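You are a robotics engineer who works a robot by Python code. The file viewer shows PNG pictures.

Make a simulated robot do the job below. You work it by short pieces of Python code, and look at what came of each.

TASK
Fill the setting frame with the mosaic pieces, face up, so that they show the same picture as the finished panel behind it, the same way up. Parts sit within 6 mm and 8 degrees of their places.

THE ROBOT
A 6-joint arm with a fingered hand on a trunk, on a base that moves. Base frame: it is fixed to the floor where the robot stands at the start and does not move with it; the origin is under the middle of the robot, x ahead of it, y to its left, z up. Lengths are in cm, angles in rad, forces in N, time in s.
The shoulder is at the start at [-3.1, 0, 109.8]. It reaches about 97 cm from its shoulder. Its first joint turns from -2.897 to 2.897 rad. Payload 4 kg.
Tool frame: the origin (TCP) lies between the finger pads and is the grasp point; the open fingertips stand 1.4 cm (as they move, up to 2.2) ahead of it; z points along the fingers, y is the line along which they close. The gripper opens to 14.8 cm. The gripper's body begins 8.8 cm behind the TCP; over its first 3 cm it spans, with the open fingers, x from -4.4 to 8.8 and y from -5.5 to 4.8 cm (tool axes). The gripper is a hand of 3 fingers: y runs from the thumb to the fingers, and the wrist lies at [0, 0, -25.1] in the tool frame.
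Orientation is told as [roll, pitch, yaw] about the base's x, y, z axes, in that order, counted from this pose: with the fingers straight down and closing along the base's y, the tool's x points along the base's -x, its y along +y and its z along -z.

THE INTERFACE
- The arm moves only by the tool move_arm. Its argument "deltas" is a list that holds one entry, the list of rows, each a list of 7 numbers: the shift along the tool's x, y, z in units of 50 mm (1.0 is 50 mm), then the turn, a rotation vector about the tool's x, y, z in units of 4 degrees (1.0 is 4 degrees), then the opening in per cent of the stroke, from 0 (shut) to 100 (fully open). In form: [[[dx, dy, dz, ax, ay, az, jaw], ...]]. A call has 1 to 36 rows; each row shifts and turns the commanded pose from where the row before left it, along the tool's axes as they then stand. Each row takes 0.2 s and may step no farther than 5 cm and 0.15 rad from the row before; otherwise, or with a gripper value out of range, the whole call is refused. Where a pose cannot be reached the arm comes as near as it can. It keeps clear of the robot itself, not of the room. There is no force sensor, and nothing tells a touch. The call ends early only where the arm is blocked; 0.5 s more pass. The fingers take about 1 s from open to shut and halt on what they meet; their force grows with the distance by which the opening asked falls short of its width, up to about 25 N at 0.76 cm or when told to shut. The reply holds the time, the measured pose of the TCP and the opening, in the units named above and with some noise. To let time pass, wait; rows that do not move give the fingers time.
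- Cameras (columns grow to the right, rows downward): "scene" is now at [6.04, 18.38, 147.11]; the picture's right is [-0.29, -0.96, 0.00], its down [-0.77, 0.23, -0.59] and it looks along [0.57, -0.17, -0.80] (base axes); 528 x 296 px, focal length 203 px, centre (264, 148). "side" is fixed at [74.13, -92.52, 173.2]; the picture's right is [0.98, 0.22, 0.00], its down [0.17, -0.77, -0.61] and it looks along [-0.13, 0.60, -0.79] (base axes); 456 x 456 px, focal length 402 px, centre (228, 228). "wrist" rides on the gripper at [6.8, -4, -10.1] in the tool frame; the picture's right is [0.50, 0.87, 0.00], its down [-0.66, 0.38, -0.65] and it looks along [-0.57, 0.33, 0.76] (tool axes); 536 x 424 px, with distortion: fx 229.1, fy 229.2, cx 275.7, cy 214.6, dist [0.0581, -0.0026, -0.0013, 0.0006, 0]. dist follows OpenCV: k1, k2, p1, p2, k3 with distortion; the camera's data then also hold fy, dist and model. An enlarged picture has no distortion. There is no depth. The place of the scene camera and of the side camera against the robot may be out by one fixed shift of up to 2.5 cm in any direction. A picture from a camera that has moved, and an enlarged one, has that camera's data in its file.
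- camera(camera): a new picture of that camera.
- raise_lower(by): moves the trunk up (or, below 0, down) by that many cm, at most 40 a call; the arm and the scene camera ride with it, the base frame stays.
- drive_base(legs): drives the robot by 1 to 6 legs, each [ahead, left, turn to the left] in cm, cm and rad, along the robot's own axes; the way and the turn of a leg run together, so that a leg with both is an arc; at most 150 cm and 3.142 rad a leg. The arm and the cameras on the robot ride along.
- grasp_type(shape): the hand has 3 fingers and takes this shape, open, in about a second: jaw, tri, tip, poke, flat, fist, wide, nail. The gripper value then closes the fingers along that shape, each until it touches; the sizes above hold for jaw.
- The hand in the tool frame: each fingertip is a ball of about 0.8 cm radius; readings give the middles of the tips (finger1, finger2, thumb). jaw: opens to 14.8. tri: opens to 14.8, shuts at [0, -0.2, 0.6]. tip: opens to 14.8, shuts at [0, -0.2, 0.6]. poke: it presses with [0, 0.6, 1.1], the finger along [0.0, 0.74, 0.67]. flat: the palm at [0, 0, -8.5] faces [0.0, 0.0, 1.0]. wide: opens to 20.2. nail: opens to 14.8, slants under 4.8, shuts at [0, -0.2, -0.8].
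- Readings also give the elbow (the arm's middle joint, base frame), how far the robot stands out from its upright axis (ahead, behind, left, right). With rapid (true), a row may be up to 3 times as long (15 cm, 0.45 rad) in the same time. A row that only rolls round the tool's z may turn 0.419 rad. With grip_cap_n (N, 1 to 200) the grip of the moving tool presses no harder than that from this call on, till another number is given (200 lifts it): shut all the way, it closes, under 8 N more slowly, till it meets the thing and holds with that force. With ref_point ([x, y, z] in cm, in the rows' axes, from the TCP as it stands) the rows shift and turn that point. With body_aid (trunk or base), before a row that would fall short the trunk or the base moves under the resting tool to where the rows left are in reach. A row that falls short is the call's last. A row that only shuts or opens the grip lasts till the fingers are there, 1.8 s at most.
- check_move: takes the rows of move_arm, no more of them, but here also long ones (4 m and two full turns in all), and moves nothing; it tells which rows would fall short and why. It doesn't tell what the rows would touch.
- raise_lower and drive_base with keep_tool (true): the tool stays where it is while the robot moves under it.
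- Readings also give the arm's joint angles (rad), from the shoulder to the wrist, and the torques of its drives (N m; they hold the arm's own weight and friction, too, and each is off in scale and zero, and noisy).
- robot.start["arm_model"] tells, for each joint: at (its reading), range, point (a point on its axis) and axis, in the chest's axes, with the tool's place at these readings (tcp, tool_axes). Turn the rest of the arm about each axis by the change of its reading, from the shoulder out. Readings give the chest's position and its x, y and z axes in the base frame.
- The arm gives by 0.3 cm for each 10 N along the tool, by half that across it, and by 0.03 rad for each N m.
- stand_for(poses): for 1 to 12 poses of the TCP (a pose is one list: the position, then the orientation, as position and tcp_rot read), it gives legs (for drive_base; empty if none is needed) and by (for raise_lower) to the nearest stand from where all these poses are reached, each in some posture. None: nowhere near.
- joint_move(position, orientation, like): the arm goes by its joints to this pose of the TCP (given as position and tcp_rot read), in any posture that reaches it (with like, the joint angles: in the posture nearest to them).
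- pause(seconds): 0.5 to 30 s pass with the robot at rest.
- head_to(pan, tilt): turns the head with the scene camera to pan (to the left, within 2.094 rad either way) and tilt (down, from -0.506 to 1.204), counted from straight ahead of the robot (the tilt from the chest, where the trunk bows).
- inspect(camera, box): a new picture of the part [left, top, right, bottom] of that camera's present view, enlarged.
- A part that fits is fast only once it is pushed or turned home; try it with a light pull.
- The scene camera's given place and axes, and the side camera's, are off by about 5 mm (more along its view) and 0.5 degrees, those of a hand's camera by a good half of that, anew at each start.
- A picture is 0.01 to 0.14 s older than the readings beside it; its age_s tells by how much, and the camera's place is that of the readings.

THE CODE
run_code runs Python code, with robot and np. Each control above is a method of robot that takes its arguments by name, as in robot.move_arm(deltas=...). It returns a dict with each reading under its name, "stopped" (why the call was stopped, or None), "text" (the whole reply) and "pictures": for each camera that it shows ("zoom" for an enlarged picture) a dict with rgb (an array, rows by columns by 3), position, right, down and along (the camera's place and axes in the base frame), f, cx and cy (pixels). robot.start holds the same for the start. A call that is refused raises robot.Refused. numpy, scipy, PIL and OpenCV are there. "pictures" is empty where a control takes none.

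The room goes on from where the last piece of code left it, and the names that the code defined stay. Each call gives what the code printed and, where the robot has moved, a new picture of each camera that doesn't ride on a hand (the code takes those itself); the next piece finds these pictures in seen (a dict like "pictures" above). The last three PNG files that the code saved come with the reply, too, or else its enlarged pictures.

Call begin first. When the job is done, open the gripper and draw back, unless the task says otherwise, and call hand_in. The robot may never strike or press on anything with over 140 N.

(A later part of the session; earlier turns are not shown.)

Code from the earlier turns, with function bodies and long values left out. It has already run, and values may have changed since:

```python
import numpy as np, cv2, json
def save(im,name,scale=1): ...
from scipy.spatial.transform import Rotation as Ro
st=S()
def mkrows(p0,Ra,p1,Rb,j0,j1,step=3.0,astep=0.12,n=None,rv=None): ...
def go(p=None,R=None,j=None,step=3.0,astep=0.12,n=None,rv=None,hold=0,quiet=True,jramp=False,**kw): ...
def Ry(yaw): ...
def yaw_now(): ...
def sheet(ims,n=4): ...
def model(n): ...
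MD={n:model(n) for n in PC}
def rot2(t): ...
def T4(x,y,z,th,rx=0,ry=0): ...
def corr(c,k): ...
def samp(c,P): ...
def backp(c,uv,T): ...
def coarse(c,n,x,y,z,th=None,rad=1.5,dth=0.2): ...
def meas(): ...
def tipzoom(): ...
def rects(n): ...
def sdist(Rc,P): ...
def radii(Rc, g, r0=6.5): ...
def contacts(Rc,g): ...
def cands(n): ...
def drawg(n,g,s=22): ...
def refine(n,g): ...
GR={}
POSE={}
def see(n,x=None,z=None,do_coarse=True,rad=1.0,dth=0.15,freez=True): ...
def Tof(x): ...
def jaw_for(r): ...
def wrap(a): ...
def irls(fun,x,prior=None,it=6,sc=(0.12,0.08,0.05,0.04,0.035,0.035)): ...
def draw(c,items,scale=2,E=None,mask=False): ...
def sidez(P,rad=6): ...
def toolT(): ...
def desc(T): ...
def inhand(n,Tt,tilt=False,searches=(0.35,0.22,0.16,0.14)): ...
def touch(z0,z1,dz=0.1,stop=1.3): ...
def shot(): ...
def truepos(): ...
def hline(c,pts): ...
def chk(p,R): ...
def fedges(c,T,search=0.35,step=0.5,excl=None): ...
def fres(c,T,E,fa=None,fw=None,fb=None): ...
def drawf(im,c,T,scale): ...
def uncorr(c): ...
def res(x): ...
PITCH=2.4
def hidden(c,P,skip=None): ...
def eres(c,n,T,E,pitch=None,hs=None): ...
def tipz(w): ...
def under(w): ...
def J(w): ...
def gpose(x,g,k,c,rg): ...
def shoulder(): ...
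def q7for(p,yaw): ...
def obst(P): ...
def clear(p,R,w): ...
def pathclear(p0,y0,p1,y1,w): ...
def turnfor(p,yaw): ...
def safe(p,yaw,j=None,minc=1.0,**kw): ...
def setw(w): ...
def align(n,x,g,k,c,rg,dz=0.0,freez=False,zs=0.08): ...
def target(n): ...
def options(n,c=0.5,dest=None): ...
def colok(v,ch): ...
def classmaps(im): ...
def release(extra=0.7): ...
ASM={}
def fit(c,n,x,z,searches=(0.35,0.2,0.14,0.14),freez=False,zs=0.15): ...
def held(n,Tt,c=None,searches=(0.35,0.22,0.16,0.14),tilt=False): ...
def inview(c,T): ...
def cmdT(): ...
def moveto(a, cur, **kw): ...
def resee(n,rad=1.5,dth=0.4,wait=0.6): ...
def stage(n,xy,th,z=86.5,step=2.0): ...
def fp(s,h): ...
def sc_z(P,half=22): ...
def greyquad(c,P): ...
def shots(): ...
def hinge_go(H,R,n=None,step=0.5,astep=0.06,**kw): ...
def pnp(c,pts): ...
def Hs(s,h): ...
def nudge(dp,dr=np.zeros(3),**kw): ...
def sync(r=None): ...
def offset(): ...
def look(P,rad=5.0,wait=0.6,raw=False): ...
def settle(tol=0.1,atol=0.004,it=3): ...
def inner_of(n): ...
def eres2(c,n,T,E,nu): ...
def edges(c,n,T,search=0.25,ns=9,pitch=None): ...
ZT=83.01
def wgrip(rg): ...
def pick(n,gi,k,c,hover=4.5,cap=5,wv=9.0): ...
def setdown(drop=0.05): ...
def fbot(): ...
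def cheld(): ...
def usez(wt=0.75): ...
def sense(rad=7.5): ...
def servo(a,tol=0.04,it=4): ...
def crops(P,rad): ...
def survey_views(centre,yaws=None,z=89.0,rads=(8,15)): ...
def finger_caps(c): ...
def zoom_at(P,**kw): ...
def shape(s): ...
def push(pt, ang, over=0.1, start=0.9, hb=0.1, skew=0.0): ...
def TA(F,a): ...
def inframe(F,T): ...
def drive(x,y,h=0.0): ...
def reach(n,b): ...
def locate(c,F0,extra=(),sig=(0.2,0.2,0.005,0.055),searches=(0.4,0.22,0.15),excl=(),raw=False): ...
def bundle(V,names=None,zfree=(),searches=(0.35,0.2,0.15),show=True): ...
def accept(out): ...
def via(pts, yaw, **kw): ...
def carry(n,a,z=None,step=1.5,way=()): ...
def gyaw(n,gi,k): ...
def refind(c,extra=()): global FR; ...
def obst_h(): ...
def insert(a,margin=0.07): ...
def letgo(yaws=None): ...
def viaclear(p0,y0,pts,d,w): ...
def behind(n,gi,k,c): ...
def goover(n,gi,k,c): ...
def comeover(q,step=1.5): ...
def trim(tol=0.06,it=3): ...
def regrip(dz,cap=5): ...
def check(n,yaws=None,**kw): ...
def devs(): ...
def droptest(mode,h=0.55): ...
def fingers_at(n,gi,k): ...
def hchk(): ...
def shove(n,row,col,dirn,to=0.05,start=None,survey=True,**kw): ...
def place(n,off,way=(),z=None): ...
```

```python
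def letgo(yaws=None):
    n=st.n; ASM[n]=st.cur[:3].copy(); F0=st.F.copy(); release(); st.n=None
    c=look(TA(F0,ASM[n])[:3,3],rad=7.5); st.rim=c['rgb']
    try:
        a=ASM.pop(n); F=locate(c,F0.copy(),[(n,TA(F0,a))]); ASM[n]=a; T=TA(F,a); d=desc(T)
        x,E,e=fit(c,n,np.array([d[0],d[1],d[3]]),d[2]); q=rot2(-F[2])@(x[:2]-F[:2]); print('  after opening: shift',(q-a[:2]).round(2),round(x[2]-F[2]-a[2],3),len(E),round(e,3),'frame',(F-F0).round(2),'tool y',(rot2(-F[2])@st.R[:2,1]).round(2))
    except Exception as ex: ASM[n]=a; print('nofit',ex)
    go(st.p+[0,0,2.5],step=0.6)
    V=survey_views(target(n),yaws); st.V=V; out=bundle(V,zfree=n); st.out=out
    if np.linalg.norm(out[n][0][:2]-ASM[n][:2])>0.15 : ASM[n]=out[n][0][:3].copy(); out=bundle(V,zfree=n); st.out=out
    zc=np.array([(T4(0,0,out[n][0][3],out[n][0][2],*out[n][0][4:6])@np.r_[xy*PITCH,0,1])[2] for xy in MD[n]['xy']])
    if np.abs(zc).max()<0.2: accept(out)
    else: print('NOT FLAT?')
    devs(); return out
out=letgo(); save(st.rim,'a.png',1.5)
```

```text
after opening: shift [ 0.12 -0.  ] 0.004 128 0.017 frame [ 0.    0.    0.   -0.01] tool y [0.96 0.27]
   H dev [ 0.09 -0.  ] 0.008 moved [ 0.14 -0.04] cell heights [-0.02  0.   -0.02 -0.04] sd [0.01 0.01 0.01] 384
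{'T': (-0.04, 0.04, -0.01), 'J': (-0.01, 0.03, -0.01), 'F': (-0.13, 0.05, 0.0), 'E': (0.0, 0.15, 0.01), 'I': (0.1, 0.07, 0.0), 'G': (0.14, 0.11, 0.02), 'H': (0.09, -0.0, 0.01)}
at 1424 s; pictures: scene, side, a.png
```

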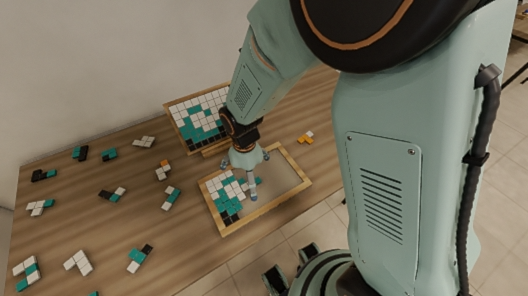

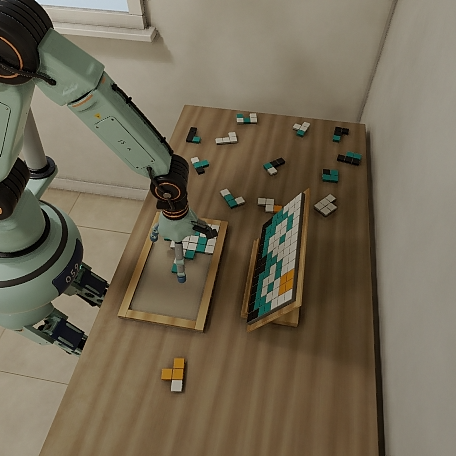

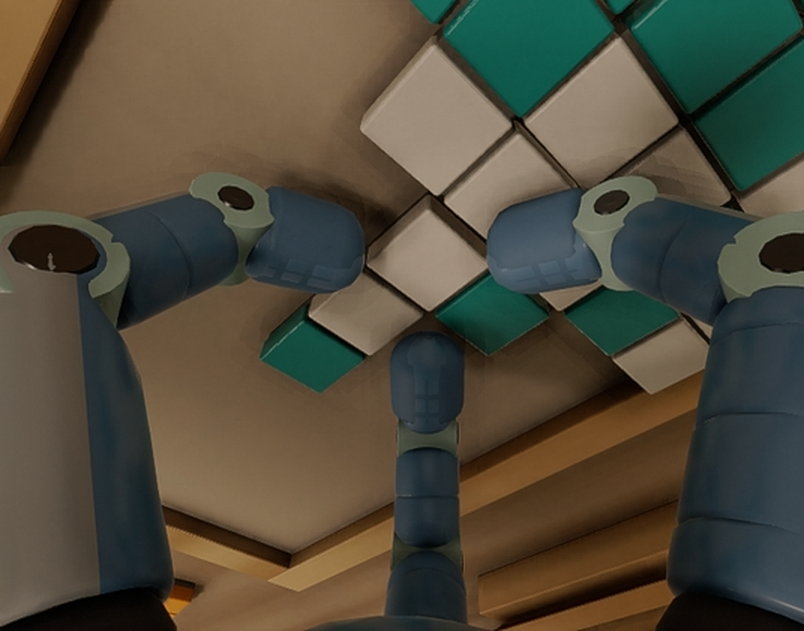

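```python
safe([46,-45,95],np.pi/2+0.3,J(9),step=3)
drive(16,-1.0); drive(23.6,0.0); robot.head_to(pan=-0.3,tilt=0.95); print(shoulder())
for n in 'QBDC': options(n,0.2)
```

```text
base [15.52, -1.66, -0.001] None [46.45, -1.61, 95.2] [9.85, -1.74, 110.31]
base [22.93, -0.48, 0.009] stopped in leg 1: the robot was blocked (the scanner: something stands in the base's way); the commanded pose is now the measured one [53.5, -0.22, 95.14] [16.98, -0.41, 110.28]
[ 19.944   -0.4001 109.8174]
Q 0 0 pick q7 2.9 clr 30.5/29.9 reach 34.9 cam -24 | place q7 0.5 clr 4.4 looks -132
Q 0 1 pick q7 0.8 clr 30.6/29.9 reach 34.9 cam 95 | place q7 -1.6 clr 4.4 looks -12
Q 0 2 pick q7 -1.3 clr 30.6/29.9 reach 34.9 cam -144 | place q7 2.6 clr 4.4 looks 107
B 0 0 pick q7 -1.2 clr -9.0/-9.0 reach 73.9 cam -158 | place q7 -1.0 clr 18.7 looks -57
B 0 1 pick q7 2.9 clr -9.0/-9.0 reach 73.9 cam -38 | place q7 -3.1 clr 18.7 looks 62
B 0 2 pick q7 0.8 clr -9.0/-9.0 reach 73.9 cam 81 | place q7 1.1 clr 15.4 looks -177
B 1 0 pick q7 -2.8 clr -9.0/-9.0 reach 73.4 cam -68 | place q7 -2.6 clr 16.9 looks 32
B 1 1 pick q7 1.4 clr -9.0/-9.0 reach 73.4 cam 51 | place q7 1.6 clr 16.8 looks 152
B 1 2 pick q7 -0.7 clr -9.0/-9.0 reach 73.4 cam 171 | place q7 -0.5 clr 16.9 looks -87
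D 0 0 pick q7 0.5 clr 5.6/5.1 reach 66.8 cam 83 | place q7 2.2 clr 7.2 looks 122
D 0 1 pick q7 -1.6 clr 5.5/5.1 reach 66.8 cam -156 | place q7 0.1 clr 7.2 looks -117
D 0 2 pick q7 2.6 clr 4.4/4.4 reach 66.8 cam -36 | place q7 -2.0 clr 7.2 looks 2
D 1 0 pick q7 -1.1 clr 6.1/5.6 reach 66.6 cam 173 | place q7 0.6 clr 7.6 looks -147
D 1 1 pick q7 3.1 clr 6.1/5.6 reach 66.6 cam -66 | place q7 -1.4 clr 7.6 looks -27
D 1 2 pick q7 1.0 clr 5.7/5.6 reach 66.6 cam 53 | place q7 2.7 clr 7.6 looks 92
C 0 0 pick q7 3.1 clr 6.0/5.4 reach 65.8 cam -56 | place q7 2.1 clr 14.2 looks 122
C 0 1 pick q7 1.0 clr 6.0/5.4 reach 65.8 cam 63 | place q7 -0.0 clr 14.2 looks -117
C 0 2 pick q7 -1.1 clr 6.0/5.4 reach 65.8 cam -176 | place q7 -2.1 clr 14.2 looks 2
C 1 0 pick q7 1.5 clr 2.8/2.8 reach 66.2 cam 33 | place q7 0.5 clr 14.6 looks -147
C 1 1 pick q7 -0.6 clr 6.3/5.8 reach 66.2 cam 153 | place q7 -1.6 clr 14.6 looks -27
C 1 2 pick q7 -2.7 clr 6.3/5.8 reach 66.2 cam -86 | place q7 2.6 clr 14.6 looks 92
C 2 0 pick q7 -0.0 clr 6.4/6.4 reach 66.6 cam 123 | place q7 -1.1 clr 16.4 looks -57
C 2 1 pick q7 -2.1 clr 6.4/6.4 reach 66.6 cam -116 | place q7 3.1 clr 16.4 looks 62
C 2 2 pick q7 2.1 clr 1.2/1.2 reach 66.6 cam 3 | place q7 1.0 clr 13.4 looks -177
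C 3 0 pick q7 -1.6 clr 6.5/6.0 reach 66.2 cam -146 | place q7 -2.6 clr 14.6 looks 32
C 3 1 pick q7 2.6 clr 2.6/2.6 reach 66.2 cam -26 | place q7 1.6 clr 14.6 looks 152
C 3 2 pick q7 0.5 clr 6.5/6.0 reach 66.2 cam 93 | place q7 -0.5 clr 14.6 looks -87
at 1435 s; pictures: scene, side
```

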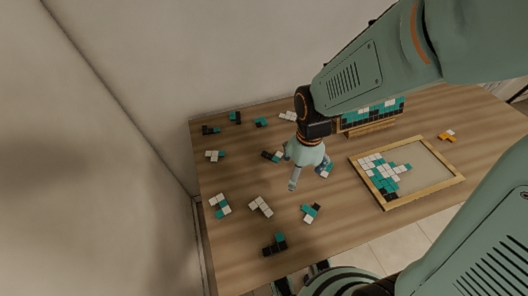

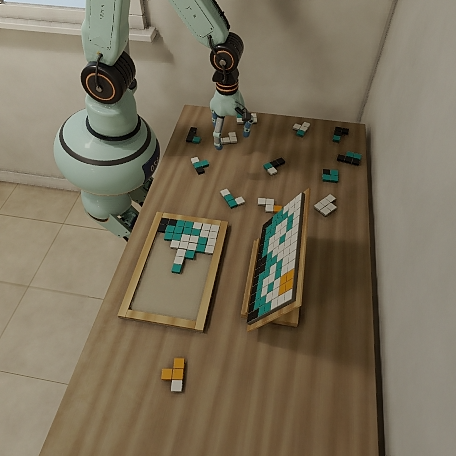

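```python
def chk(p,yaw):
    d=turnfor(p,yaw); n=12
    rows=[];p0=st.p.copy();R0=st.R.copy()
    for i in range(1,4):
        pi=st.p+(np.array(p)-st.p)*i/3; Ri=Ry(yaw_now()-d*i/3); r_,Rn=mkrows(p0,R0,pi,Ri,st.j,st.j,10,0.5,None,None); rows+=r_; p0=pi; R0=Rn
    return robot.check_move(deltas=[rows])['text']
for gi,k in ((1,2),(0,2)):
    g,rg=GR['B'][gi]; x=POSE['B'].copy(); x[3]=ZT; p,yaw=gpose(x,g,k,0.05,rg); print(p,chk(p,yaw)[:420])
    print(robot.stand_for(poses=[[float(v) for v in p]+[0,0,float(yaw)]])['text'][:300])
print(robot.start['arm_model']['range'])
```

```text
[92.28607238 11.79221175 82.67549296] would fall short: row 9 (row 9: the arm is stretched; short by 1.2 cm and 0.087 rad; the last pose is in reach with the trunk moved by 5.0 cm; with body_aid the robot looks for a place from which the rows are in reach)
fingertips at the last pose, as now bent (base frame): [[90.3, 16.7, 82.2], [97.5, 11.0, 82.2], [89.0, 7.7, 82.2]]
legs: [[15.0, -7.5, 0.0], [0.0, 0.0, 0.262]]
by: -20.0
[92.76496104 12.14358854 82.67549296] would fall short: row 6 (row 6: the arm is stretched; short by 1.8 cm and 0.087 rad; no clear posture reaches the last pose from here; it does with the base 10.0 cm ahead and 0.0 to the left; it does with the tool turned by [0.401, -0.332, 0.0] rad about the base axes; with body_aid the robot looks for a place from which the rows are in reach)
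fingertips at the last pose, as now bent (base frame): [[97.6, 14.2, 82.1]
legs: [[22.5, -7.5, 0.0], [0.0, 0.0, 1.047]]
by: -20.0
[[-2.86234, 2.86234], [-1.46608, 2.05949], [0.0, 0.0], [0.03491, 2.56563], [-2.86234, 2.86234], [-2.00713, 2.00713], [-3.00197, 3.00197]]
at 1435 s; pictures: scene, side
```

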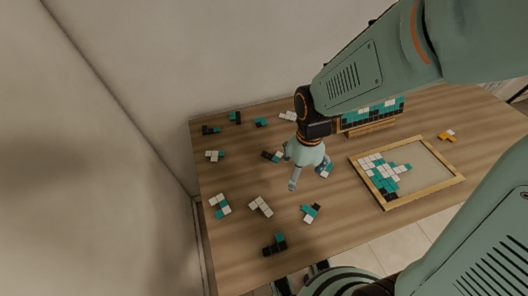

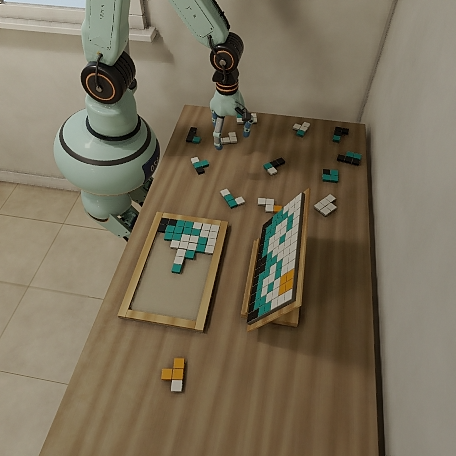

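```python
print(st.r['text'])
r=robot.raise_lower(by=2.0); sync(r); print(r['stopped'],r['chest position'],r['chest axes'],r['stands out'],shoulder(),r['position'])
```

```text
clock: 1434.3
position: [53.5, -0.22, 95.14]
tcp_rot: [0.001, -0.005, 1.873]
width: 9.0
shape: nail
fingertips: [[4.67, 2.55, 0.55], [-4.56, 2.58, 0.56], [0.05, -5.31, 0.6]]
joint angles: [0.002, 0.023, 0.0, 2.339, 0.007, 0.627, 2.834]
joint torques: [-0.27, -8.17, -1.26, -4.74, -0.05, 0.11, 0.2]
elbow: [30.13, -0.39, 146.1]
trunk travel left (down, up): [-25.0, 6.7]
robot x, y, heading: [22.93, -0.48, 0.009]
stands out: [38.8, 29.3, 35.5, 26.0]
chest position: [16.98, -0.41, 110.28]
chest axes: [[0.988, 0.0033, -0.1542], [-0.0034, 1.0, 0.0], [0.1542, 0.0005, 0.988]]
head pan, tilt: [-0.497, 0.949]
stopped in leg 1: the robot was blocked (the scanner: something stands in the base's way); the commanded pose is now the measured one
None [17.2, -0.33, 112.13] [[0.9903, 0.0033, -0.1388], [-0.0034, 1.0, 0.0], [0.1388, 0.0005, 0.9903]] [38.7, 28.3, 35.1, 26.0] [ 20.1709  -0.3201 111.7136] [53.5, -0.35, 97.16]
at 1436 s; pictures: scene, side
```

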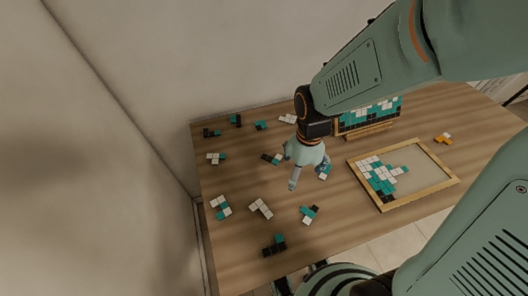

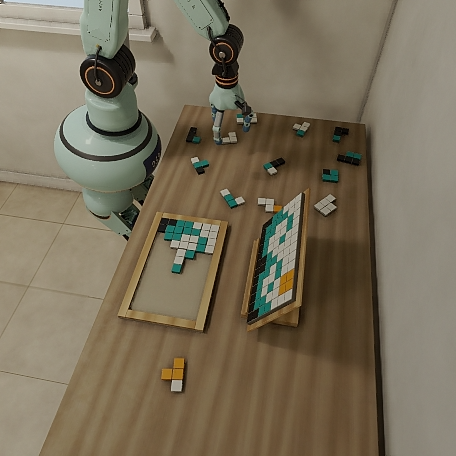

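```python
r=robot.raise_lower(by=-2.0); sync(r); print(shoulder())
print(POSE['B'],[(np.round(g,2),round(r,2)) for g,r in GR['B']])
g,rg=GR['B'][1]; x=POSE['B'].copy(); x[3]=ZT; p,yaw=gpose(x,g,2,0.05,rg)
safe([p[0]-3.5,p[1]-0.6,89],yaw,J(9),step=3); settle(); resee('B'); save(draw(st.c,[('B',Tof(POSE['B']))],1.5,st.c['E']),'a.png',1)
print([ (Ry(yaw)@np.r_[np.array(u)*rg,0]).round(1) for u in ((0,-1),(0.866,0.5),(-0.866,0.5))])
```

```text
[ 19.9843  -0.3501 109.9283]
[91.95       11.6         1.41840735 83.05      ] [(array([ 0.66, -0.72,  3.14]), np.float64(3.58)), (array([ 0.24, -0.3 ,  4.71]), np.float64(3.58))]
B 0.98 [91.76 11.15  1.41] 178 0.012
[array([-2.2, -2.8,  0. ]), array([-1.3,  3.3,  0. ]), array([ 3.5, -0.5,  0. ])]
at 1447 s; pictures: scene, side, a.png
```

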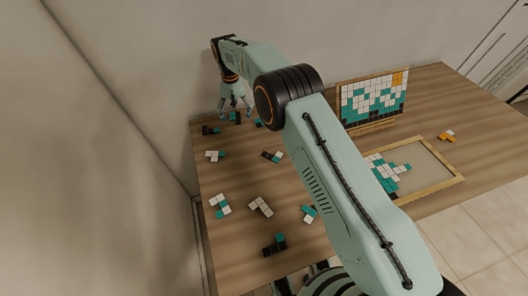

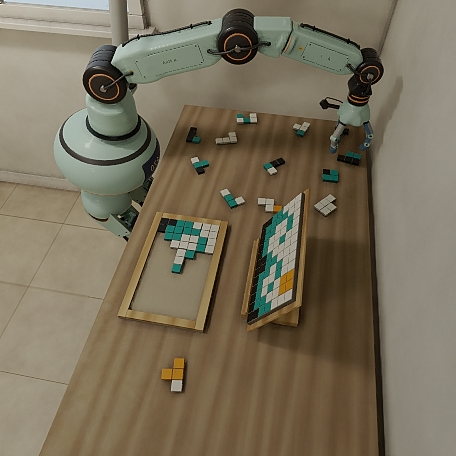

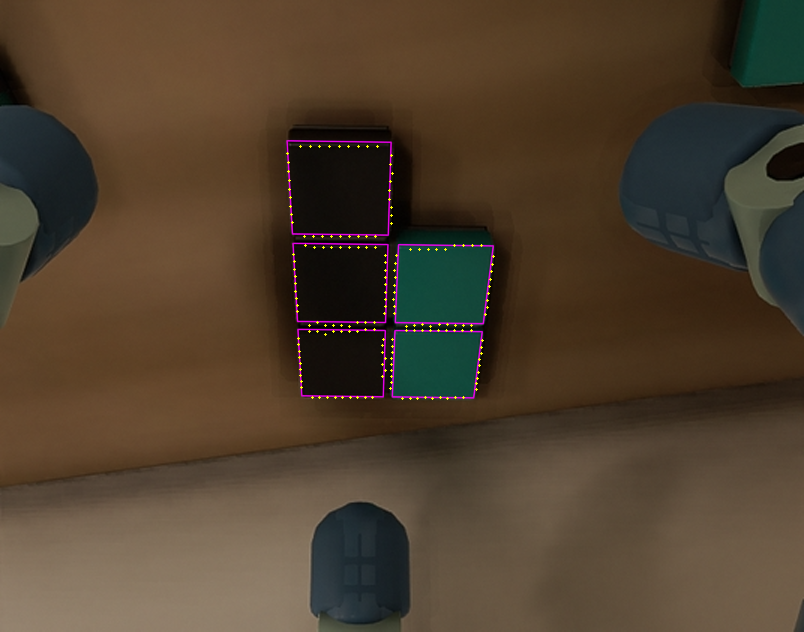

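```python
def tilted(p,yaw,t):
    u=np.r_[(p-shoulder())[:2],0]; u/=np.linalg.norm(u); ax=np.cross(u,[0,0,1.0])
    R=Ro.from_rotvec(ax*t).as_matrix()@Ry(yaw); return R,u
for gi in (0,1):
  for k in range(3):
    g,rg=GR['B'][gi]; x=POSE['B'].copy(); x[3]=ZT; p,yaw=gpose(x,g,k,0.35,rg); R,u=tilted(p,yaw,0.075)
    print(gi,k,p.round(1),'q7',round(q7for(p,yaw),1),'reach',round(np.linalg.norm(p+R@[0,0,-25.1]-shoulder()),1),'clr',[round(clear(p+[0,0,dz],R,w),1) for dz,w in ((0,6.6),(2,6.6),(0,5.85))],[(R@np.r_[np.array(v)*rg,0]).round(2).tolist() for v in ((0,-1),(0.866,0.5),(-0.866,0.5))])
```

```text
0 0 [92.6 11.7 83. ] q7 -1.2 reach 71.8 clr [-0.8, -0.8, -0.8] [[-0.58, -3.53, -0.09], [-2.76, 2.27, -0.18], [3.34, 1.26, 0.26]]
0 1 [92.6 11.7 83. ] q7 2.9 reach 71.8 clr [-2.3, -2.3, -2.3] [[3.34, 1.26, 0.26], [-0.58, -3.53, -0.09], [-2.76, 2.27, -0.18]]
0 2 [92.6 11.7 83. ] q7 0.9 reach 71.8 clr [-0.8, -0.8, -0.8] [[-2.76, 2.27, -0.18], [3.34, 1.26, 0.26], [-0.58, -3.53, -0.09]]
1 0 [92.1 11.3 83. ] q7 -2.8 reach 71.3 clr [-0.5, -0.5, -0.5] [[3.52, -0.58, 0.25], [-2.26, -2.76, -0.2], [-1.26, 3.35, -0.05]]
1 1 [92.1 11.3 83. ] q7 1.4 reach 71.3 clr [-1.1, -1.1, -1.1] [[-1.26, 3.35, -0.05], [3.52, -0.58, 0.25], [-2.26, -2.76, -0.2]]
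1 2 [92.1 11.3 83. ] q7 -0.7 reach 71.3 clr [-0.5, -0.5, -0.5] [[-2.26, -2.76, -0.2], [-1.26, 3.35, -0.05], [3.52, -0.58, 0.25]]
at 1447 s; pictures: none, as the robot has not moved
```

```python
def gsearch(n,amax=40,tol=0.08):
    RC=rects(n); cells=MD[n]['xy']*PITCH
    def sd(P):
        d=np.abs(P[...,None,:]-cells)-1.11; return (np.linalg.norm(np.maximum(d,0),axis=-1)+np.minimum(d.max(-1),0)).min(-1)
    xs=np.arange(-4.5,4.51,0.06); rs=np.arange(4.3,1.6,-0.03); out=[]
    gx=np.arange(-10,10,0.02); G=sd(np.stack(np.meshgrid(gx,gx,indexing='ij'),-1))
    S=lambda P:G[np.clip(np.round((P[...,0]+10)/0.02).astype(int),0,999),np.clip(np.round((P[...,1]+10)/0.02).astype(int),0,999)]
    C=np.stack(np.meshgrid(xs,xs,indexing='ij'),-1).reshape(-1,2)
    for ph in np.radians(np.arange(0,120,3)):
        U=np.array([[np.cos(ph+k*2*np.pi/3),np.sin(ph+k*2*np.pi/3)] for k in range(3)])
        hit=np.stack([S(C[:,None,:]+rs[None,:,None]*u)<0.83 for u in U],1)
        ok=hit.any(-1).all(-1)&~hit[:,:,0].any(-1); r=rs[hit.argmax(-1)]; ok&=np.ptp(r,axis=1)<tol
        for i in np.where(ok)[0]:
            P=C[i]+r[i][:,None]*U; N=np.stack([S(P+[0.1,0])-S(P-[0.1,0]),S(P+[0,0.1])-S(P-[0,0.1])],1); N/=np.linalg.norm(N,axis=1)[:,None]+1e-9
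            an=np.degrees(np.arccos(np.clip((N*U).sum(1),-1,1)))
            if an.max()<amax: out.append((C[i][0],C[i][1],ph,r[i].mean(),an.max()))
    return np.array(out)
o=gsearch('B'); print(len(o))
keep=[]
for q in o[np.argsort(o[:,4])]:
    if all(np.linalg.norm(q[:2]-k[:2])>0.5 or abs(wrap(3*(q[2]-k[2])))>0.6 for k in keep): keep.append(q)
print([ (np.round(g,2)) for g,r in GR['B']], fingers_at('B',1,0))
for q in keep: print(q.round(2),(POSE['B'][:2]+rot2(POSE['B'][2])@q[:2]).round(1),[(q[:2]+q[3]*np.array([np.cos(q[2]+k*2*np.pi/3),np.sin(q[2]+k*2*np.pi/3)])).round(1).tolist() for k in range(3)])
```

```text
50
[array([ 0.66, -0.72,  3.14]), array([ 0.24, -0.3 ,  4.71])] [[0.2, -3.9], [-2.9, 1.5], [3.3, 1.5]]
[ 0.6  -1.08  1.31  3.59 15.  ] [92.9 11.6] [[1.5, 2.4], [-2.9, -2.0], [3.1, -3.6]]
[ 0.6  -0.42  0.79  3.59 15.  ] [92.3 11.7] [[3.1, 2.1], [-2.9, 0.5], [1.5, -3.9]]
[ 0.72 -0.6   0.99  3.61 27.  ] [92.5 11.8] [[2.7, 2.4], [-2.9, -0.4], [2.4, -3.8]]
[ 0.3  -0.24  0.58  3.61 27.  ] [92.  11.4] [[3.3, 1.7], [-2.9, 1.4], [0.5, -3.8]]
[ 0.24  1.2   1.57  3.61 29.14] [90.6 11.6] [[0.2, 4.8], [-2.9, -0.6], [3.4, -0.6]]
[-0.06 -0.18  0.37  3.67 39.  ] [91.9 11.1] [[3.4, 1.1], [-2.9, 2.1], [-0.6, -3.8]]
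at 1447 s; pictures: none, as the robot has not moved
```

```python
GR['B']=GR['B'][:2]+[(np.array([0.08,1.19,1.66]),3.62)]
print(fingers_at('B',2,0)); options('B',0.05)
```

```text
[[-0.2, 4.8], [3.4, -0.3], [-2.9, -0.9]]
B 0 0 pick q7 -1.2 clr -9.0/-9.0 reach 73.7 cam -159 | place q7 -1.0 clr 18.7 looks -57
B 0 1 pick q7 2.9 clr -9.0/-9.0 reach 73.7 cam -39 | place q7 -3.1 clr 18.7 looks 62
B 0 2 pick q7 0.9 clr -9.0/-9.0 reach 73.7 cam 80 | place q7 1.1 clr 15.3 looks -177
B 1 0 pick q7 -2.8 clr -9.0/-9.0 reach 73.2 cam -69 | place q7 -2.6 clr 16.9 looks 32
B 1 1 pick q7 1.4 clr -9.0/-9.0 reach 73.2 cam 50 | place q7 1.6 clr 16.7 looks 152
B 1 2 pick q7 -0.7 clr -9.0/-9.0 reach 73.2 cam 170 | place q7 -0.5 clr 16.9 looks -87
B 2 0 pick q7 0.2 clr 1.9/1.9 reach 71.7 cam 115 | place q7 0.5 clr 16.9 looks -142
B 2 1 pick q7 -1.9 clr 1.9/1.9 reach 71.7 cam -124 | place q7 -1.6 clr 16.9 looks -22
B 2 2 pick q7 2.3 clr -3.3/-3.3 reach 71.7 cam -4 | place q7 2.6 clr 16.9 looks 97
at 1447 s; pictures: none, as the robot has not moved
```

```python
ims=pick('B',2,0,0.03,wv=8.5); usez(); print(cheld(),st.r['joint angles']); sheet(ims,2)
```

```text
B hover [91.76 11.19  1.4  82.89] 0.97 180 0.006
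  z 82.81 open [-0.18  1.16 -0.28] shut [-0.33  1.22] 5.68 lifted [-0.33  1.22] 5.68 (165, 0.007) free fit z -0.35 tilt [0.003 0.004] c 0.2 [3.43 3.42 3.43]
0.150054100879361 [-0.162, 1.19, 0.0, 0.501, -0.021, 1.297, 0.246]
at 1463 s; pictures: scene, side, 2027_zoom.png, 2030_zoom.png, 2033_zoom.png
```

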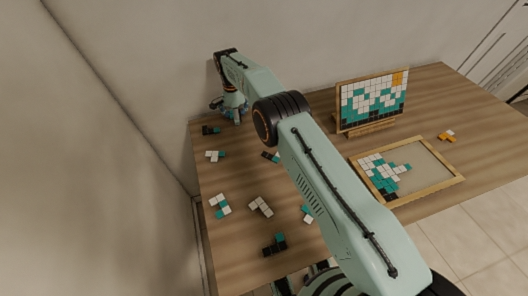

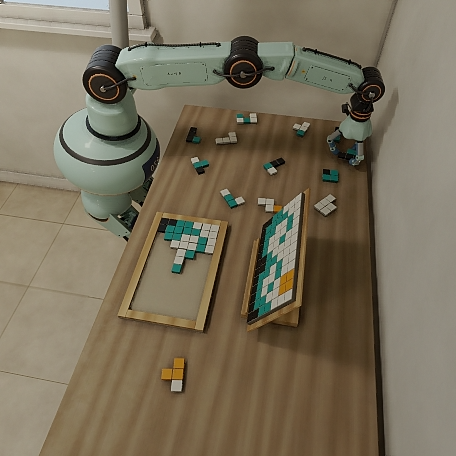

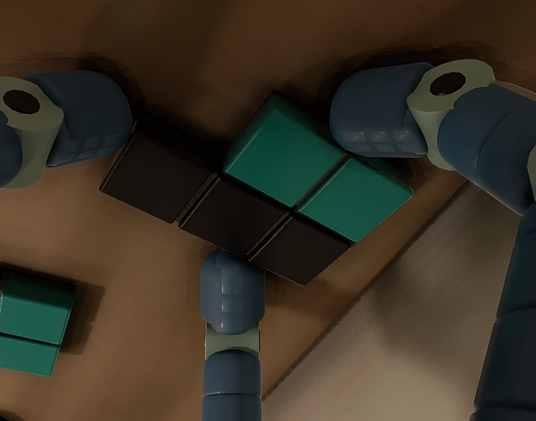

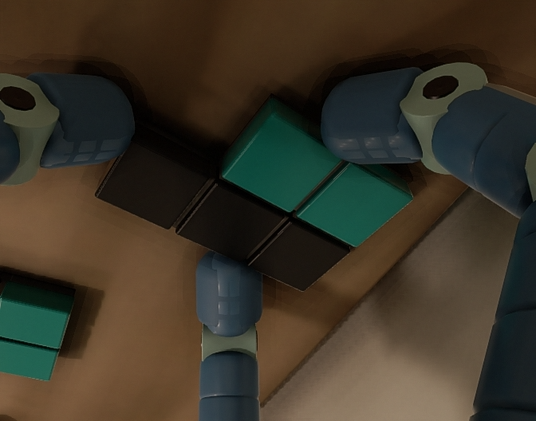

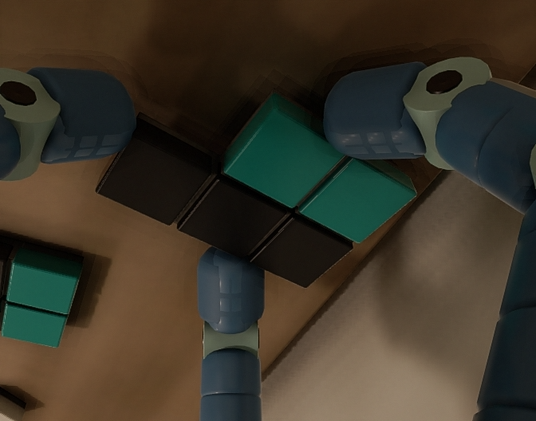

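```python
z=st.p[2]+0.3
via([[84,11,z],[76,9,z]],yaw_now(),step=1.2); hchk()
a=np.r_[target('B')+[0.06,-0.05],0,1.3]
carry('B',a,way=[(60,-5),(50,-20)])
c=look((cmdT()@st.Tt)[:3,3],rad=9); Fn=refind(c,[('B',cmdT()@st.Tt)]); print(Fn)
insert(a); trim(); save(st.im,'a.png',1)
```

```text
hold [0.02 0.04 0.  ] (168, 0.006) 5.68
  carried [0.02 0.07 0.  ] (164, 0.008) 5.65
frame [ 0.024  0.035 -0.001 -0.054] (108, 252, 0.009, 'dz -0.05 sd 0.01')
[ 49.1382704 -40.3360125   0.0379882  83.5762554]
  off [-0.034 -0.132 -0.004  0.137] hand [ 0.   -0.01 -0.  ] (161, 0.01, 'fz -0.07', array([-0.007,  0.009])) (76, 174, 0.006, 'dz -0.05 sd 0.01')
  off [-0.003 -0.051  0.01  -0.014] hand [-0.02 -0.01 -0.01] (158, 0.013, 'fz -0.07', array([0.   , 0.012])) (77, 169, 0.006, 'dz -0.08 sd 0.01')
  off [ 0.04   0.038 -0.002  0.044] hand [-0.   -0.01 -0.  ] (157, 0.013, 'fz -0.06', array([-0.001,  0.013])) (77, 171, 0.007, 'dz -0.06 sd 0.01')
  down to 0.97 c 0.1
  in [-0.054 -0.017  0.011  0.069] hand [-0.01  0.05 -0.02] (152, 0.012, 'fz -0.04', array([0.001, 0.024])) (76, 169, 0.007, 'dz -0.11 sd 0.01')
at 1487 s; pictures: scene, side, a.png
```

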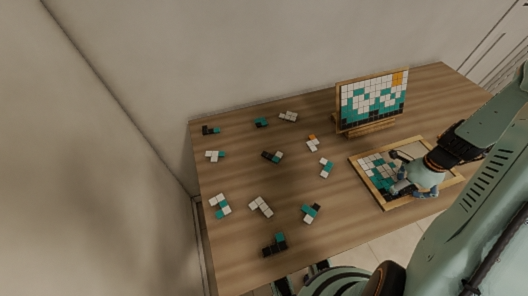

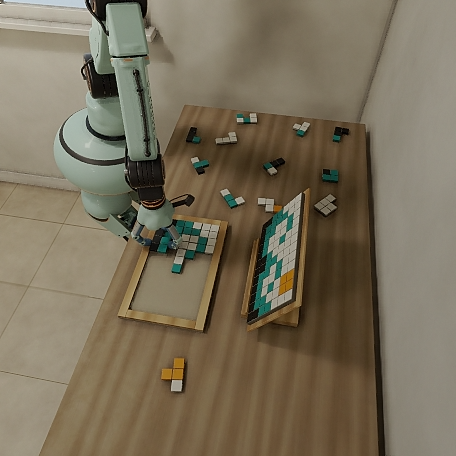

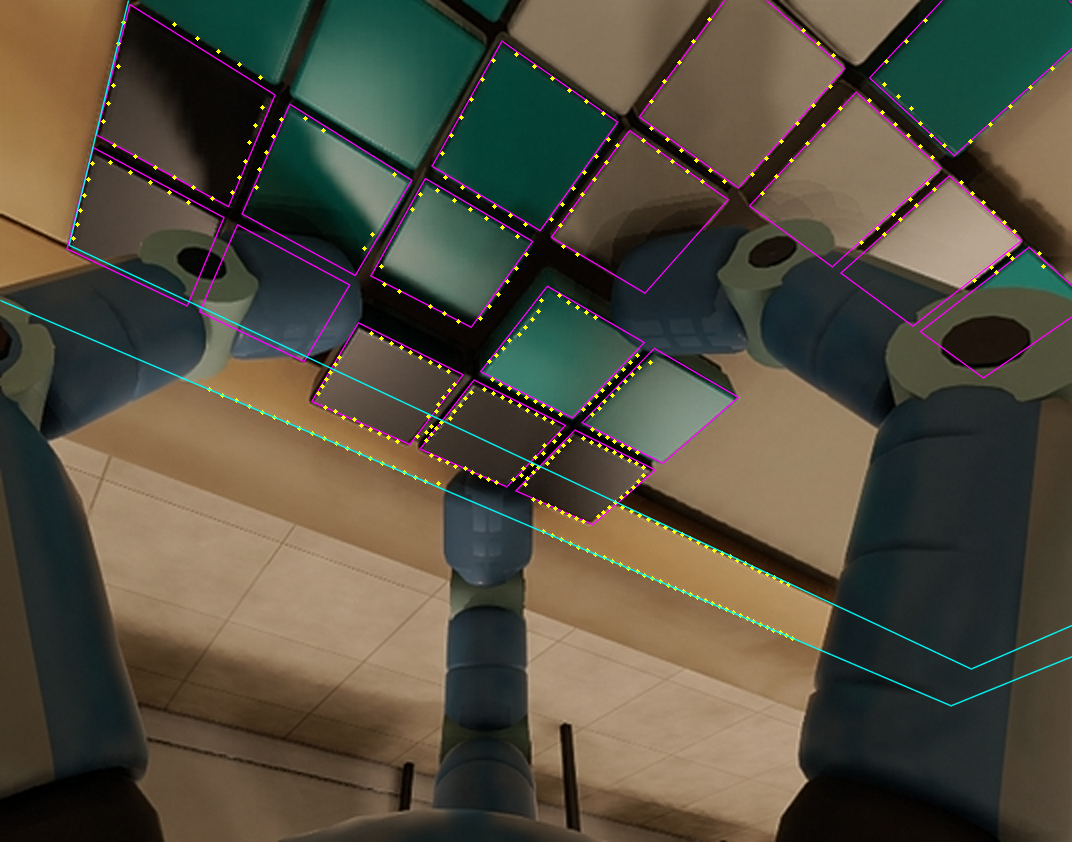

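```python
trim(tol=0.04,it=2); out=letgo(); save(st.rim,'a.png',1.5)
```

```text
trim [-0.066  0.019  0.005  0.065] hand [-0.01  0.04 -0.02] (153, 0.013, 'fz -0.05', array([0.004, 0.025]))
  trim [-0.043 -0.015 -0.001  0.017] hand [-0.04  0.07 -0.02] (156, 0.01, 'fz -0.04', array([0.013, 0.032]))
  after opening: shift [0.08 0.07] 0.024 163 0.013 frame [-0.1   0.02  0.    0.04] tool y [ 0.04 -1.  ]
   E dev [0.03 0.2 ] 0.016 moved [0.02 0.05] cell heights [0. 0. 0. 0.] sd [0.01 0.01 0.  ] 230
   H dev [0.1  0.06] 0.003 moved [0.   0.06] cell heights [-0. -0. -0. -0.] sd [0.01 0.01 0.  ] 356
   B dev [0.11 0.03] 0.03 moved [0.1  0.09] cell heights [-0.02 -0.   -0.04 -0.01 -0.03] sd [0.01 0.01 0.01] 463
{'T': (0.0, 0.04, -0.01), 'J': (0.02, 0.08, -0.01), 'F': (-0.09, 0.08, 0.01), 'E': (0.03, 0.2, 0.02), 'I': (0.14, 0.11, -0.0), 'G': (0.16, 0.14, 0.03), 'H': (0.1, 0.06, 0.0), 'B': (0.11, 0.03, 0.03)}
at 1500 s; pictures: scene, side, a.png
```

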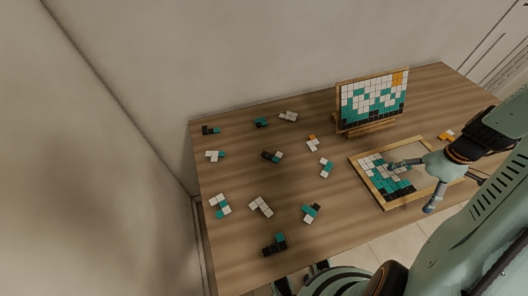

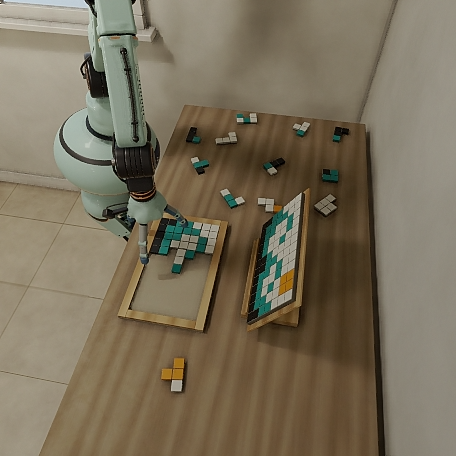

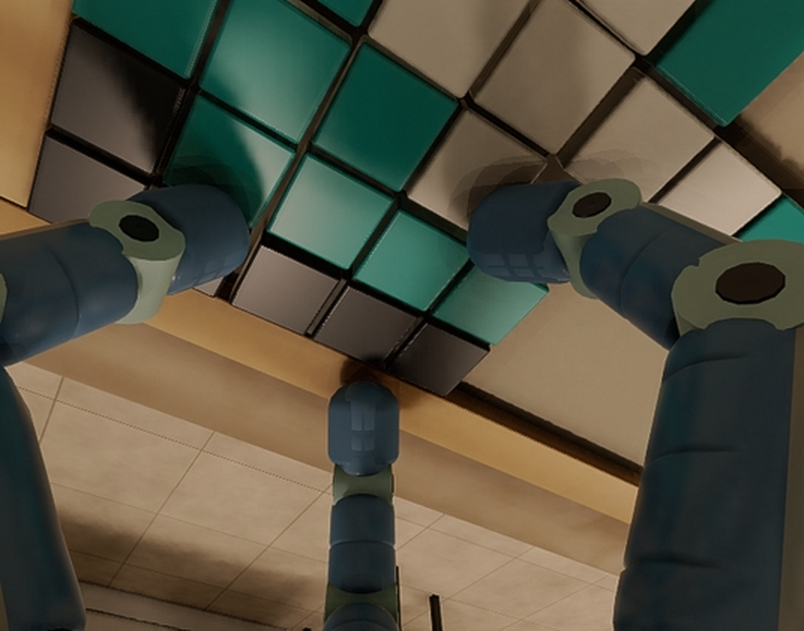

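```python
for k in range(3): print(k,fingers_at('Q',0,k))
options('Q',0.3); options('M',0.3)
for k in range(3): print(k,fingers_at('M',0,k))
```

```text
0 [[-0.3, 3.7], [2.5, 0.9], [-1.3, -0.1]]
1 [[-1.3, -0.1], [-0.3, 3.7], [2.5, 0.9]]
2 [[2.5, 0.9], [-1.3, -0.1], [-0.3, 3.7]]
Q 0 0 pick q7 2.9 clr 30.5/29.9 reach 34.9 cam -24 | place q7 0.5 clr 4.5 looks -132
Q 0 1 pick q7 0.8 clr 30.6/29.9 reach 34.9 cam 95 | place q7 -1.6 clr 4.5 looks -12
Q 0 2 pick q7 -1.3 clr 30.6/29.9 reach 34.9 cam -144 | place q7 2.6 clr 4.5 looks 107
M 0 0 pick q7 -0.9 clr 19.1/18.6 reach 46.8 cam 176 | place q7 1.9 clr 13.3 looks 137
M 0 1 pick q7 -3.0 clr 14.7/14.9 reach 46.8 cam -63 | place q7 -0.2 clr 13.3 looks -102
M 0 2 pick q7 1.2 clr 19.1/18.6 reach 46.8 cam 56 | place q7 -2.3 clr 13.3 looks 17
0 [[3.7, 0.3], [0.9, -2.5], [-0.1, 1.3]]
1 [[-0.1, 1.3], [3.7, 0.3], [0.9, -2.5]]
2 [[0.9, -2.5], [-0.1, 1.3], [3.7, 0.3]]
at 1500 s; pictures: none, as the robot has not moved
```

```python
safe([52,-15,90],yaw_now(),J(9),step=3)
ims=pick('Q',0,1,0.3); usez(); print(cheld())
place('Q',[0.02,0.05],way=[(55,-15)])
```

```text
Q hover [50.94 11.96 -1.21 83.17] 0.91 144 0.003
  z 83.11 open [-0.87 -1.28 -0.71] shut [-0.9  -1.39] 2.78 lifted [-0.87 -1.4 ] 2.75 (114, 0.004) free fit z -0.63 tilt [0.006 0.007] c 0.32 [2.   2.1  2.34]
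0.3792619503560063
  carried [ 0.03 -0.    0.  ] (113, 0.01) 2.7
  off [-0.174  0.176  0.001  0.015] hand [ 0.   -0.01  0.  ] (112, 0.009, 'fz 0.06', array([0.011, 0.024])) (44, 192, 0.007, 'dz -0.01 sd 0.01')
  off [0.11  0.082 0.    0.103] hand [ 0.   -0.01  0.  ] (112, 0.009, 'fz 0.06', array([0.01 , 0.023])) (42, 196, 0.008, 'dz -0.06 sd 0.01')
  off [-0.047 -0.062 -0.013 -0.058] hand [ 0.01 -0.    0.02] (111, 0.009, 'fz 0.05', array([0.002, 0.024])) (39, 189, 0.008, 'dz -0.08 sd 0.01')
  off [ 0.096  0.002 -0.005  0.028] hand [ 0.01 -0.    0.02] (111, 0.009, 'fz 0.05', array([0.001, 0.023])) (39, 196, 0.007, 'dz -0.11 sd 0.01')
  down to 0.71 c 0.36
  in [-0.059  0.044  0.    -0.017] hand [0.01 0.   0.02] (111, 0.01, 'fz 0.05', array([-0.002,  0.024])) (41, 179, 0.009, 'dz -0.04 sd 0.01')
at 1542 s; pictures: scene, side, a.png
```

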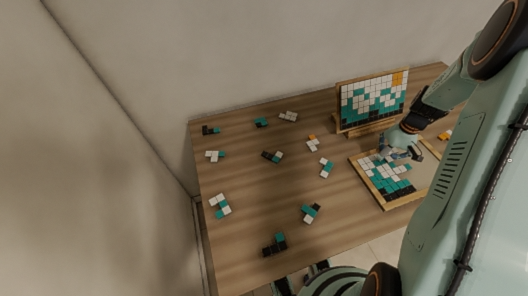

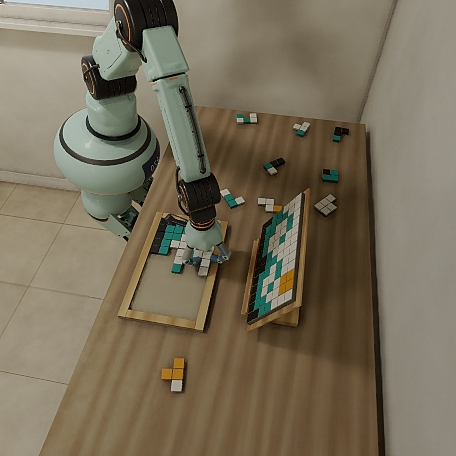

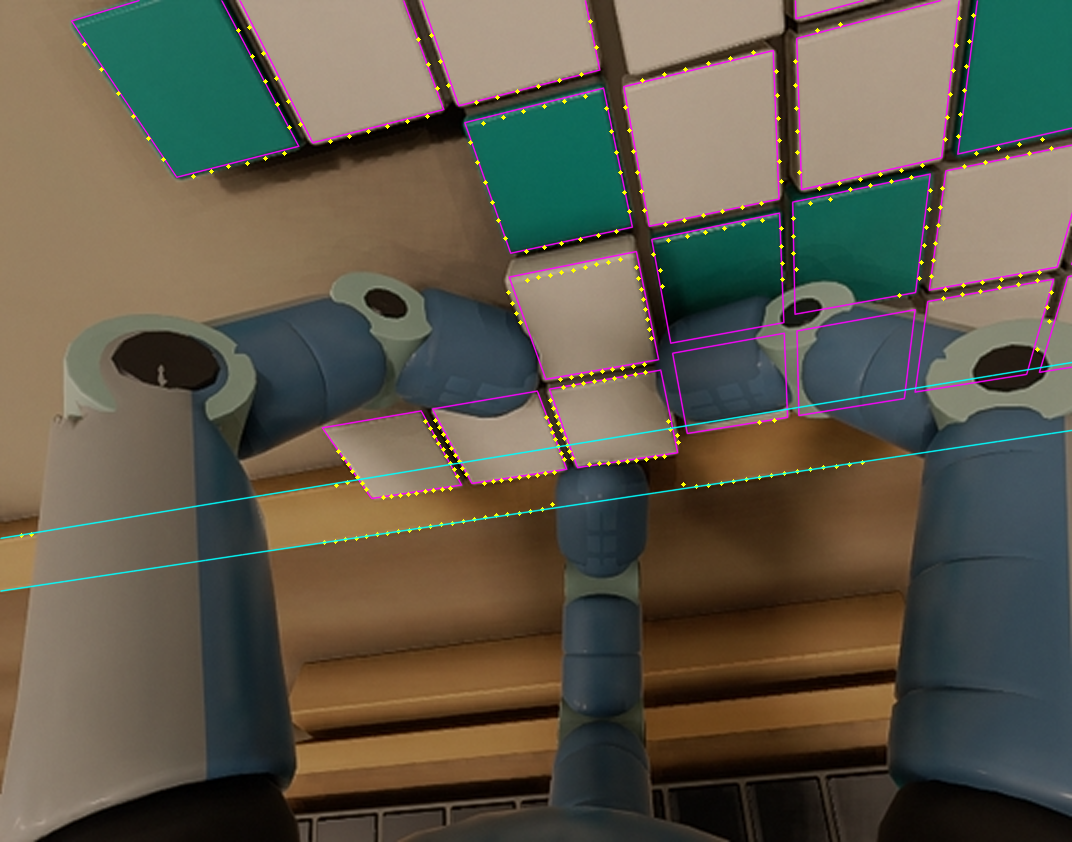

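```python
out=letgo(); save(st.rim,'a.png',1.5)
```

```text
after opening: shift [ 0.02 -0.02] 0.004 119 0.006 frame [ 0.    0.   -0.   -0.01] tool y [0.67 0.74]
   T dev [-0.07  0.06] -0.008 moved [-0.07  0.03] cell heights [0. 0. 0. 0.] sd [0.01 0.01 0.  ] 180
   I dev [0.08 0.07] -0.003 moved [-0.06 -0.04] cell heights [0. 0. 0. 0.] sd [0.01 0.01 0.  ] 381
   G dev [0.1  0.12] 0.024 moved [-0.05 -0.02] cell heights [0. 0. 0. 0.] sd [0.01 0.01 0.  ] 230
   H dev [0.03 0.01] 0.013 moved [-0.06 -0.05] cell heights [-0. -0. -0. -0.] sd [0.01 0.01 0.  ] 367
   Q dev [-0.07  0.03] 0.004 moved [-0.03 -0.07] cell heights [0.01 0.01 0.01 0.01] sd [0.01 0.01 0.01] 384
{'T': (-0.07, 0.06, -0.01), 'J': (-0.02, 0.04, -0.01), 'F': (-0.14, 0.07, 0.0), 'E': (-0.01, 0.16, 0.01), 'I': (0.08, 0.07, -0.0), 'G': (0.1, 0.12, 0.02), 'H': (0.03, 0.01, 0.01), 'B': (0.07, 0.0, 0.03), 'Q': (-0.07, 0.03, 0.0)}
at 1555 s; pictures: scene, side, a.png
```

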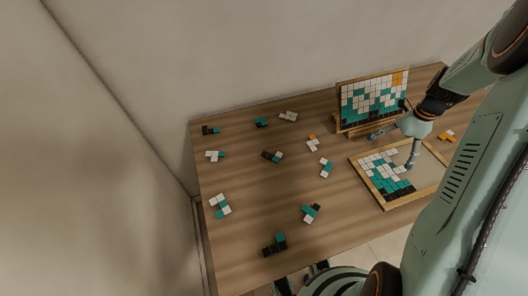

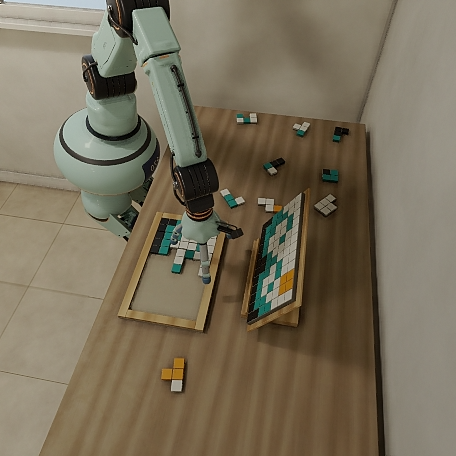

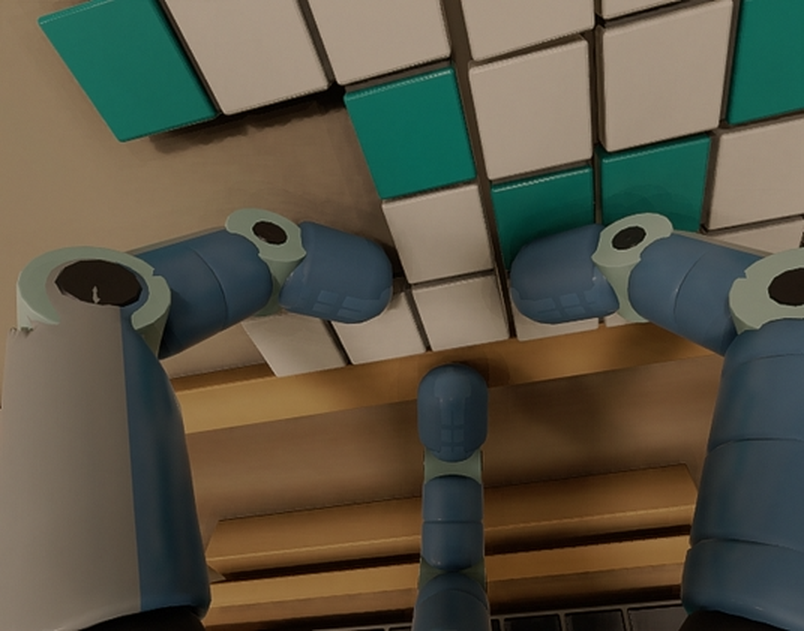

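```python
shove('Q',0,4.9,'+x',0.02,survey=False); shape('nail')
safe([55,-15,90],yaw_now(),J(9),step=3)
ims=pick('M',0,2,0.3); usez(); print(cheld())
place('M',[0.06,-0.08],way=[(55,-15)])
```

```text
push: thumb 0.02 -> [0.04, 0.02, 0.62] dq [-0.4 -0.6 -0.1] (78, 267, 0.01, 'dz 0.00 sd 0.01')
M hover [67.99  2.71 -2.39 83.07] 0.85 144 0.01
  z 83.14 open [ 1.52 -0.13 -0.75] shut [ 1.5  -0.18] 2.8 lifted [ 1.5 -0.2] 2.85 (123, 0.011) free fit z -0.79 tilt [0.006 0.025] c 0.34 [2.12 2.14 2.21]
0.3142783660535029
  carried [ 0.05 -0.02  0.  ] (124, 0.01) 2.75
  off [-0.061  0.247  0.01   0.094] hand [ 0.01 -0.    0.  ] (124, 0.012, 'fz 0.04', array([0.002, 0.003])) (117, 465, 0.016, 'dz -0.10 sd 0.01')
  off [ 0.039  0.044  0.002 -0.045] hand [ 0.01 -0.    0.  ] (124, 0.013, 'fz 0.04', array([-0.001,  0.001])) (117, 447, 0.016, 'dz -0.07 sd 0.01')
  off [-0.085 -0.026  0.004  0.012] hand [ 0.   -0.01  0.  ] (125, 0.012, 'fz 0.05', array([0.002, 0.003])) (120, 452, 0.016, 'dz -0.07 sd 0.01')
  off [0.042 0.025 0.005 0.012] hand [ 0.   -0.01  0.  ] (124, 0.013, 'fz 0.06', array([0.001, 0.005])) (118, 450, 0.017, 'dz 0.00 sd 0.01')
  down to 0.83 c 0.24
  in [-0.004 -0.047 -0.003 -0.027] hand [ 0.01 -0.01 -0.  ] (124, 0.011, 'fz 0.05', array([0.002, 0.005])) (120, 448, 0.017, 'dz -0.03 sd 0.01')
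at 1609 s; pictures: scene, side, a.png
```

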